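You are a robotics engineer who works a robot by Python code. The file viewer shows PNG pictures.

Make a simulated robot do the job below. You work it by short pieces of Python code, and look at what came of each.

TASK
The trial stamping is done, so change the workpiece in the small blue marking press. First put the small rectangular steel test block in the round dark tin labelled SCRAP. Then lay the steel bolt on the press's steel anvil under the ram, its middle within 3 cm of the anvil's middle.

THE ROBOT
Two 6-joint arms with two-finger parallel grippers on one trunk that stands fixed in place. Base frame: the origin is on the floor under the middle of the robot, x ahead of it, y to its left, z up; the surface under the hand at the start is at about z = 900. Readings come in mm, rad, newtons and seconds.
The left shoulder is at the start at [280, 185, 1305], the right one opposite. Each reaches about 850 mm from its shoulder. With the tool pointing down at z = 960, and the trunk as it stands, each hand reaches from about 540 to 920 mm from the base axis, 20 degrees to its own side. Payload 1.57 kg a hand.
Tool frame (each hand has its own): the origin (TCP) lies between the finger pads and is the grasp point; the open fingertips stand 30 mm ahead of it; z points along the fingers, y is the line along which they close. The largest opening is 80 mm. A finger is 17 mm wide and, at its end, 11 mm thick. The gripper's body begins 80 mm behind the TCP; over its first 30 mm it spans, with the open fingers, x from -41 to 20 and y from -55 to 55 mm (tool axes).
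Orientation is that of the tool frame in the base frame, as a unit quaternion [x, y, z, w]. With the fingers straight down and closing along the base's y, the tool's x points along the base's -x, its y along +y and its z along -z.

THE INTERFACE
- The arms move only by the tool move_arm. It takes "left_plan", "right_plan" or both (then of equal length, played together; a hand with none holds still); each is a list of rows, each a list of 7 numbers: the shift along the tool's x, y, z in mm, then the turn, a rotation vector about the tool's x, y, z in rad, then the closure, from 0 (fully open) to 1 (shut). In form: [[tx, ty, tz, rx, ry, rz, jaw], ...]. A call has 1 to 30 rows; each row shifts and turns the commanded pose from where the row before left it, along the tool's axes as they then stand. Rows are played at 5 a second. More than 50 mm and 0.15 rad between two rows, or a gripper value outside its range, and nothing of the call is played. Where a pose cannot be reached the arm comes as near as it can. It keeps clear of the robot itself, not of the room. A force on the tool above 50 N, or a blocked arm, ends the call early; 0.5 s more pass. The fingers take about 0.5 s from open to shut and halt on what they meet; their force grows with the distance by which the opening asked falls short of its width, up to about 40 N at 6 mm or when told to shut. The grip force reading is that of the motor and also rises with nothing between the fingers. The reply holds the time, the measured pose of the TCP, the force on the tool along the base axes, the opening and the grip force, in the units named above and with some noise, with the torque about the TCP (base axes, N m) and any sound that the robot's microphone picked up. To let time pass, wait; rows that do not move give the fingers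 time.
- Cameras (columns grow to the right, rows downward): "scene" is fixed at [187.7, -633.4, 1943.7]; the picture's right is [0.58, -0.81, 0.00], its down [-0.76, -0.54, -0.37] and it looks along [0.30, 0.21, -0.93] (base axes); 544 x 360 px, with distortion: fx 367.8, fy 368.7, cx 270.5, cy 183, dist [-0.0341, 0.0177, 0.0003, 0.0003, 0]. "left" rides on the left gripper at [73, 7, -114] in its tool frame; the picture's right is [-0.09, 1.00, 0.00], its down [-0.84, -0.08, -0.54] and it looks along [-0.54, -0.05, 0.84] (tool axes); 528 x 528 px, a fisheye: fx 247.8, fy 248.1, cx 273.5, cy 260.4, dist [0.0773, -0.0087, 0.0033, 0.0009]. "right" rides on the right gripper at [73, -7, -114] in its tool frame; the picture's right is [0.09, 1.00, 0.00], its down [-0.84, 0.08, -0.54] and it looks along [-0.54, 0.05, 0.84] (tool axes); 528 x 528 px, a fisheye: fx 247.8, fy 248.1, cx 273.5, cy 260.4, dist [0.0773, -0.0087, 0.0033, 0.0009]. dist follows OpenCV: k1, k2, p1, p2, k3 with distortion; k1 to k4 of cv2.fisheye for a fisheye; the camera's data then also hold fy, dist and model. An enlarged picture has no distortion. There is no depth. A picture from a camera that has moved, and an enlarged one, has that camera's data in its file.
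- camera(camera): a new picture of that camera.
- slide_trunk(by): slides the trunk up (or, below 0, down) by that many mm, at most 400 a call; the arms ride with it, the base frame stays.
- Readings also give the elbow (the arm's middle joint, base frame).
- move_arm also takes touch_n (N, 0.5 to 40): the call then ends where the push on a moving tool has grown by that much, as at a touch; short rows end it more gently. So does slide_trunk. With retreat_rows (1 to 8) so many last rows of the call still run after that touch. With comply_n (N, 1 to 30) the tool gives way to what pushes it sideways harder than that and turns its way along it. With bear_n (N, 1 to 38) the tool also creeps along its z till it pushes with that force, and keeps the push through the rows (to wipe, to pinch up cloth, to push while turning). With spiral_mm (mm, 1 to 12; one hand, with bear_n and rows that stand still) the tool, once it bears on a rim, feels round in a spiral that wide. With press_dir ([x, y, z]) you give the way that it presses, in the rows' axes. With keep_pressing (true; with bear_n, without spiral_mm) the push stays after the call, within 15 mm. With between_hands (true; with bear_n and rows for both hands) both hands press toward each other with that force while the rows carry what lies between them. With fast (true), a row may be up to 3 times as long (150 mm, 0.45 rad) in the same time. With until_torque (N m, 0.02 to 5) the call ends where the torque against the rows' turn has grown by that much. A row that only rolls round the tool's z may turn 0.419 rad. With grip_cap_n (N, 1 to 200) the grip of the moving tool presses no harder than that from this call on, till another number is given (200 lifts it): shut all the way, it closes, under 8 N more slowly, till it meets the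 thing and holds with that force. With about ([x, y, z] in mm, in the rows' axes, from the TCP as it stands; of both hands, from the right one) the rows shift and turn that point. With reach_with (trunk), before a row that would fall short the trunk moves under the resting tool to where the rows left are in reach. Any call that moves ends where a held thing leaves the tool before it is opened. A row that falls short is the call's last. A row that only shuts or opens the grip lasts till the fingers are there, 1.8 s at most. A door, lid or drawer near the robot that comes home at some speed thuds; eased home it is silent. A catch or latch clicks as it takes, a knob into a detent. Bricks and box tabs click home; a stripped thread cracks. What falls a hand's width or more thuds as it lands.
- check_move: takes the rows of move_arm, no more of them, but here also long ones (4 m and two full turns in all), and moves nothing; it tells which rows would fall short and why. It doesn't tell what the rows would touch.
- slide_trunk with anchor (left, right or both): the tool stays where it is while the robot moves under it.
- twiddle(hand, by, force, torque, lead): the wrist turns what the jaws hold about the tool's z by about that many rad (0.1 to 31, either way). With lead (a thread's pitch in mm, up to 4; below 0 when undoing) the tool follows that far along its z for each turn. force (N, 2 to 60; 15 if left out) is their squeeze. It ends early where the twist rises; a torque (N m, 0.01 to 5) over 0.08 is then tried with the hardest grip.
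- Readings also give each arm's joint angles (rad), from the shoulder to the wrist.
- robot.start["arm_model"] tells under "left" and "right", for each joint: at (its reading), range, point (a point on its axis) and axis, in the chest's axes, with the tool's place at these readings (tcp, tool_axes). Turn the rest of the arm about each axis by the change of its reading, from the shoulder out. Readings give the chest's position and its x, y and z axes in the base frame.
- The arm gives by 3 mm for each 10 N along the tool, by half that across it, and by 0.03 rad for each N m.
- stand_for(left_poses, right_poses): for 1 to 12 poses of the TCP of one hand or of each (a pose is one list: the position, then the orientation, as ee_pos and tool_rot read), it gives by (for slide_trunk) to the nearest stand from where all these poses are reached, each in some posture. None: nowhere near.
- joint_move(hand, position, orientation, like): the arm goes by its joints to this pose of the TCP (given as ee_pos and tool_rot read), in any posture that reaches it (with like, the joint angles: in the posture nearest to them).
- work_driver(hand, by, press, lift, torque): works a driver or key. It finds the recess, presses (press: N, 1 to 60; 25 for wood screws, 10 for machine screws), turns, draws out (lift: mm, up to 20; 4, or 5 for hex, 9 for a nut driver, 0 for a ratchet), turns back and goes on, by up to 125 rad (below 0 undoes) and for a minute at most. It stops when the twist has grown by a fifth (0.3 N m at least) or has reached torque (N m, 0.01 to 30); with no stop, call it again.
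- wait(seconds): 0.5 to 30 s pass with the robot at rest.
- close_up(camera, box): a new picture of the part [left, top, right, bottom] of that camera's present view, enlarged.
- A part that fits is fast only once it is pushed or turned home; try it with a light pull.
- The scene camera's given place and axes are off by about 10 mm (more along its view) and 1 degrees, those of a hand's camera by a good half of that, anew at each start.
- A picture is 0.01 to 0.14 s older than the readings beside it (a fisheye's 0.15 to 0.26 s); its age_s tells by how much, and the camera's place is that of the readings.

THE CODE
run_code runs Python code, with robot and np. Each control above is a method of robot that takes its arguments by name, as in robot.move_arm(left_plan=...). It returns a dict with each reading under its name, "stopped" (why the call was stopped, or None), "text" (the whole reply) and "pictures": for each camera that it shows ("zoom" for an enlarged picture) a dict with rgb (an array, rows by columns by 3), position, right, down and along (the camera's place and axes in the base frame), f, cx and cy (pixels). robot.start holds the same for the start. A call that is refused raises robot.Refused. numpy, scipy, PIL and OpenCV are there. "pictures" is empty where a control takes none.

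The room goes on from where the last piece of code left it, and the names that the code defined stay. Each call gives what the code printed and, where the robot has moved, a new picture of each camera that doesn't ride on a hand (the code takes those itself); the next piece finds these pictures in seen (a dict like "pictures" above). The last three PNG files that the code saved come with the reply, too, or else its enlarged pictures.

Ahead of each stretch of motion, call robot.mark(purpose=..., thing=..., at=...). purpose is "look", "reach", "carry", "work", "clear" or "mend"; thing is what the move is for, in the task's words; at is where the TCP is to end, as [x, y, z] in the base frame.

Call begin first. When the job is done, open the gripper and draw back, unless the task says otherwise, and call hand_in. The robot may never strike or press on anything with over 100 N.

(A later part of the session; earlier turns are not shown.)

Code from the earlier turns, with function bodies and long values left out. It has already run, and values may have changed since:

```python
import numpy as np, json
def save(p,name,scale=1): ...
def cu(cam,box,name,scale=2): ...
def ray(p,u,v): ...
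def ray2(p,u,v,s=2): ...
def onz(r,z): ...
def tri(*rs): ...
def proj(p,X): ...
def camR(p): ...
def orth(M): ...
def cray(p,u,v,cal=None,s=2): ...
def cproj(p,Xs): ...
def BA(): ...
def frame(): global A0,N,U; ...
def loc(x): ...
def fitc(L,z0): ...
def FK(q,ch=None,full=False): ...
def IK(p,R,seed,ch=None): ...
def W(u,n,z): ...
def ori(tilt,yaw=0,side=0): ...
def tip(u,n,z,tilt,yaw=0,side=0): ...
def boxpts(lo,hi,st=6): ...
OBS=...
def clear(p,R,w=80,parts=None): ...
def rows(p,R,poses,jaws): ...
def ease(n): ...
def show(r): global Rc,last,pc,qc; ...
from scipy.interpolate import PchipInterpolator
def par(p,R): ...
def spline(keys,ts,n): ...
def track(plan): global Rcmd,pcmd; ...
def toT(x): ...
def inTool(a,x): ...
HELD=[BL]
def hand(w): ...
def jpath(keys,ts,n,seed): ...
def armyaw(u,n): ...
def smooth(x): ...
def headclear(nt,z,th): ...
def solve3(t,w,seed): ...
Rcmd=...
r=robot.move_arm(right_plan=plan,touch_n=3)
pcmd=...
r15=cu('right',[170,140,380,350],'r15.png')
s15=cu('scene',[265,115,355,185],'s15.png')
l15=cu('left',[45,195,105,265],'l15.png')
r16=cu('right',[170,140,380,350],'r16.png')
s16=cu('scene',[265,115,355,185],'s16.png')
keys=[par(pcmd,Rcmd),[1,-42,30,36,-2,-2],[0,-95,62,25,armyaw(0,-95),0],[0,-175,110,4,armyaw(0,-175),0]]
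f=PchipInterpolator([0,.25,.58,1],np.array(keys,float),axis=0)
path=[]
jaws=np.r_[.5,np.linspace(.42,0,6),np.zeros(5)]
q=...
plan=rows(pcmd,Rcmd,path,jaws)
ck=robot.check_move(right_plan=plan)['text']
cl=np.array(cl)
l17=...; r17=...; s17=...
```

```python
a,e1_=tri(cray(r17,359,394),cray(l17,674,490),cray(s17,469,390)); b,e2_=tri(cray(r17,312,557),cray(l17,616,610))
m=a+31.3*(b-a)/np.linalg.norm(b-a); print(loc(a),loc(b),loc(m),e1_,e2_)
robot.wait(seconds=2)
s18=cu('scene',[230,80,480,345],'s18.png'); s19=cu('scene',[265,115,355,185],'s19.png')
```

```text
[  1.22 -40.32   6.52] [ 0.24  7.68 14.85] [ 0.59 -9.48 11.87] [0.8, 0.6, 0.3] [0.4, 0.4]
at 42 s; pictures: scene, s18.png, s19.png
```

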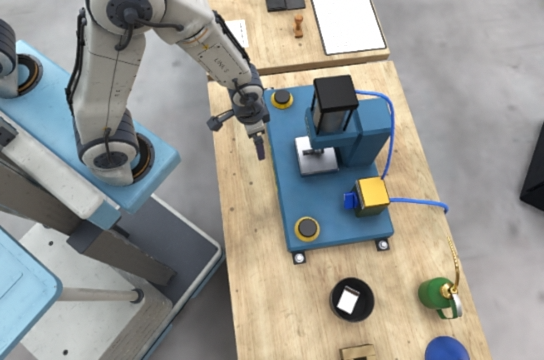

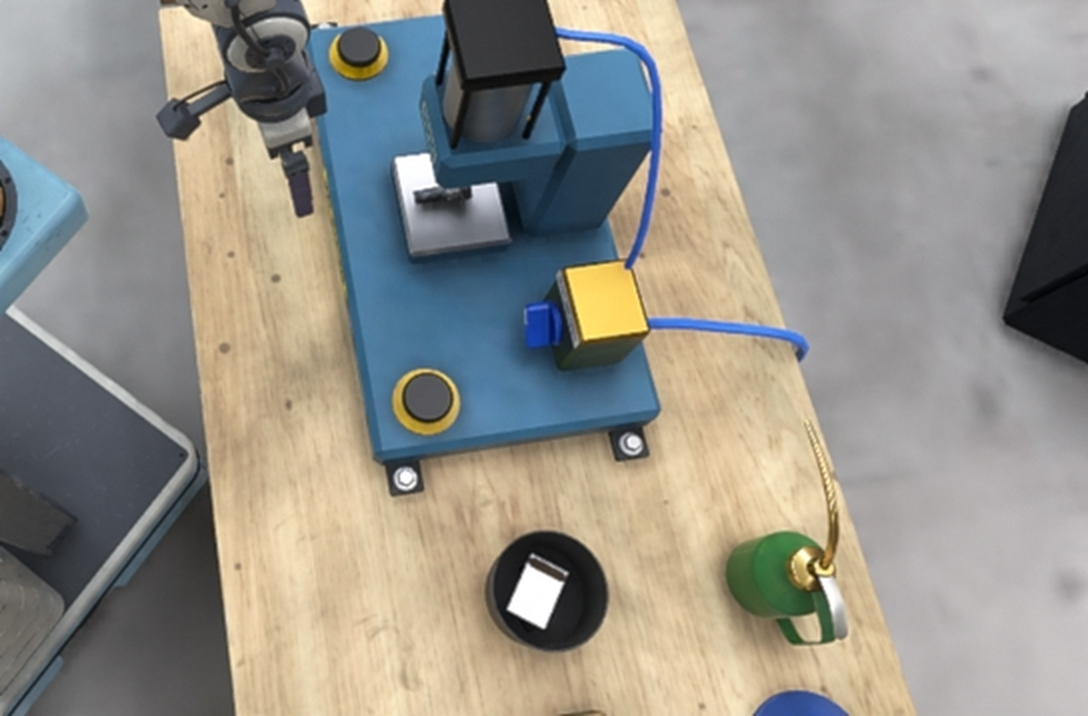

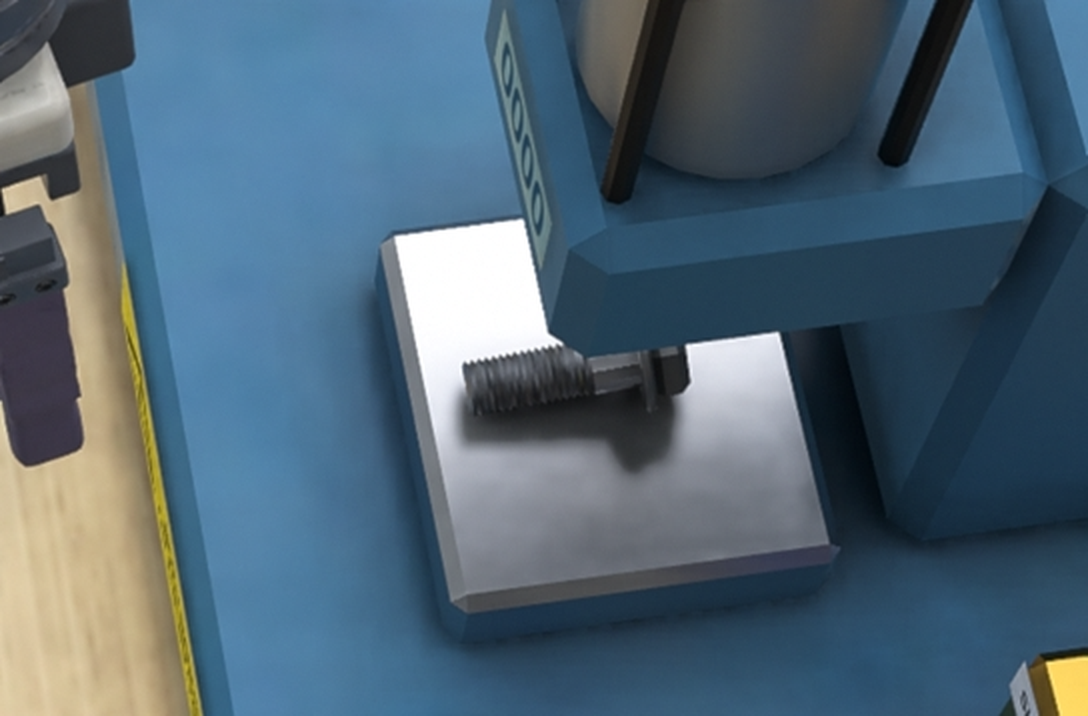

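Request:
hand_in()

```text
Handed in.
```

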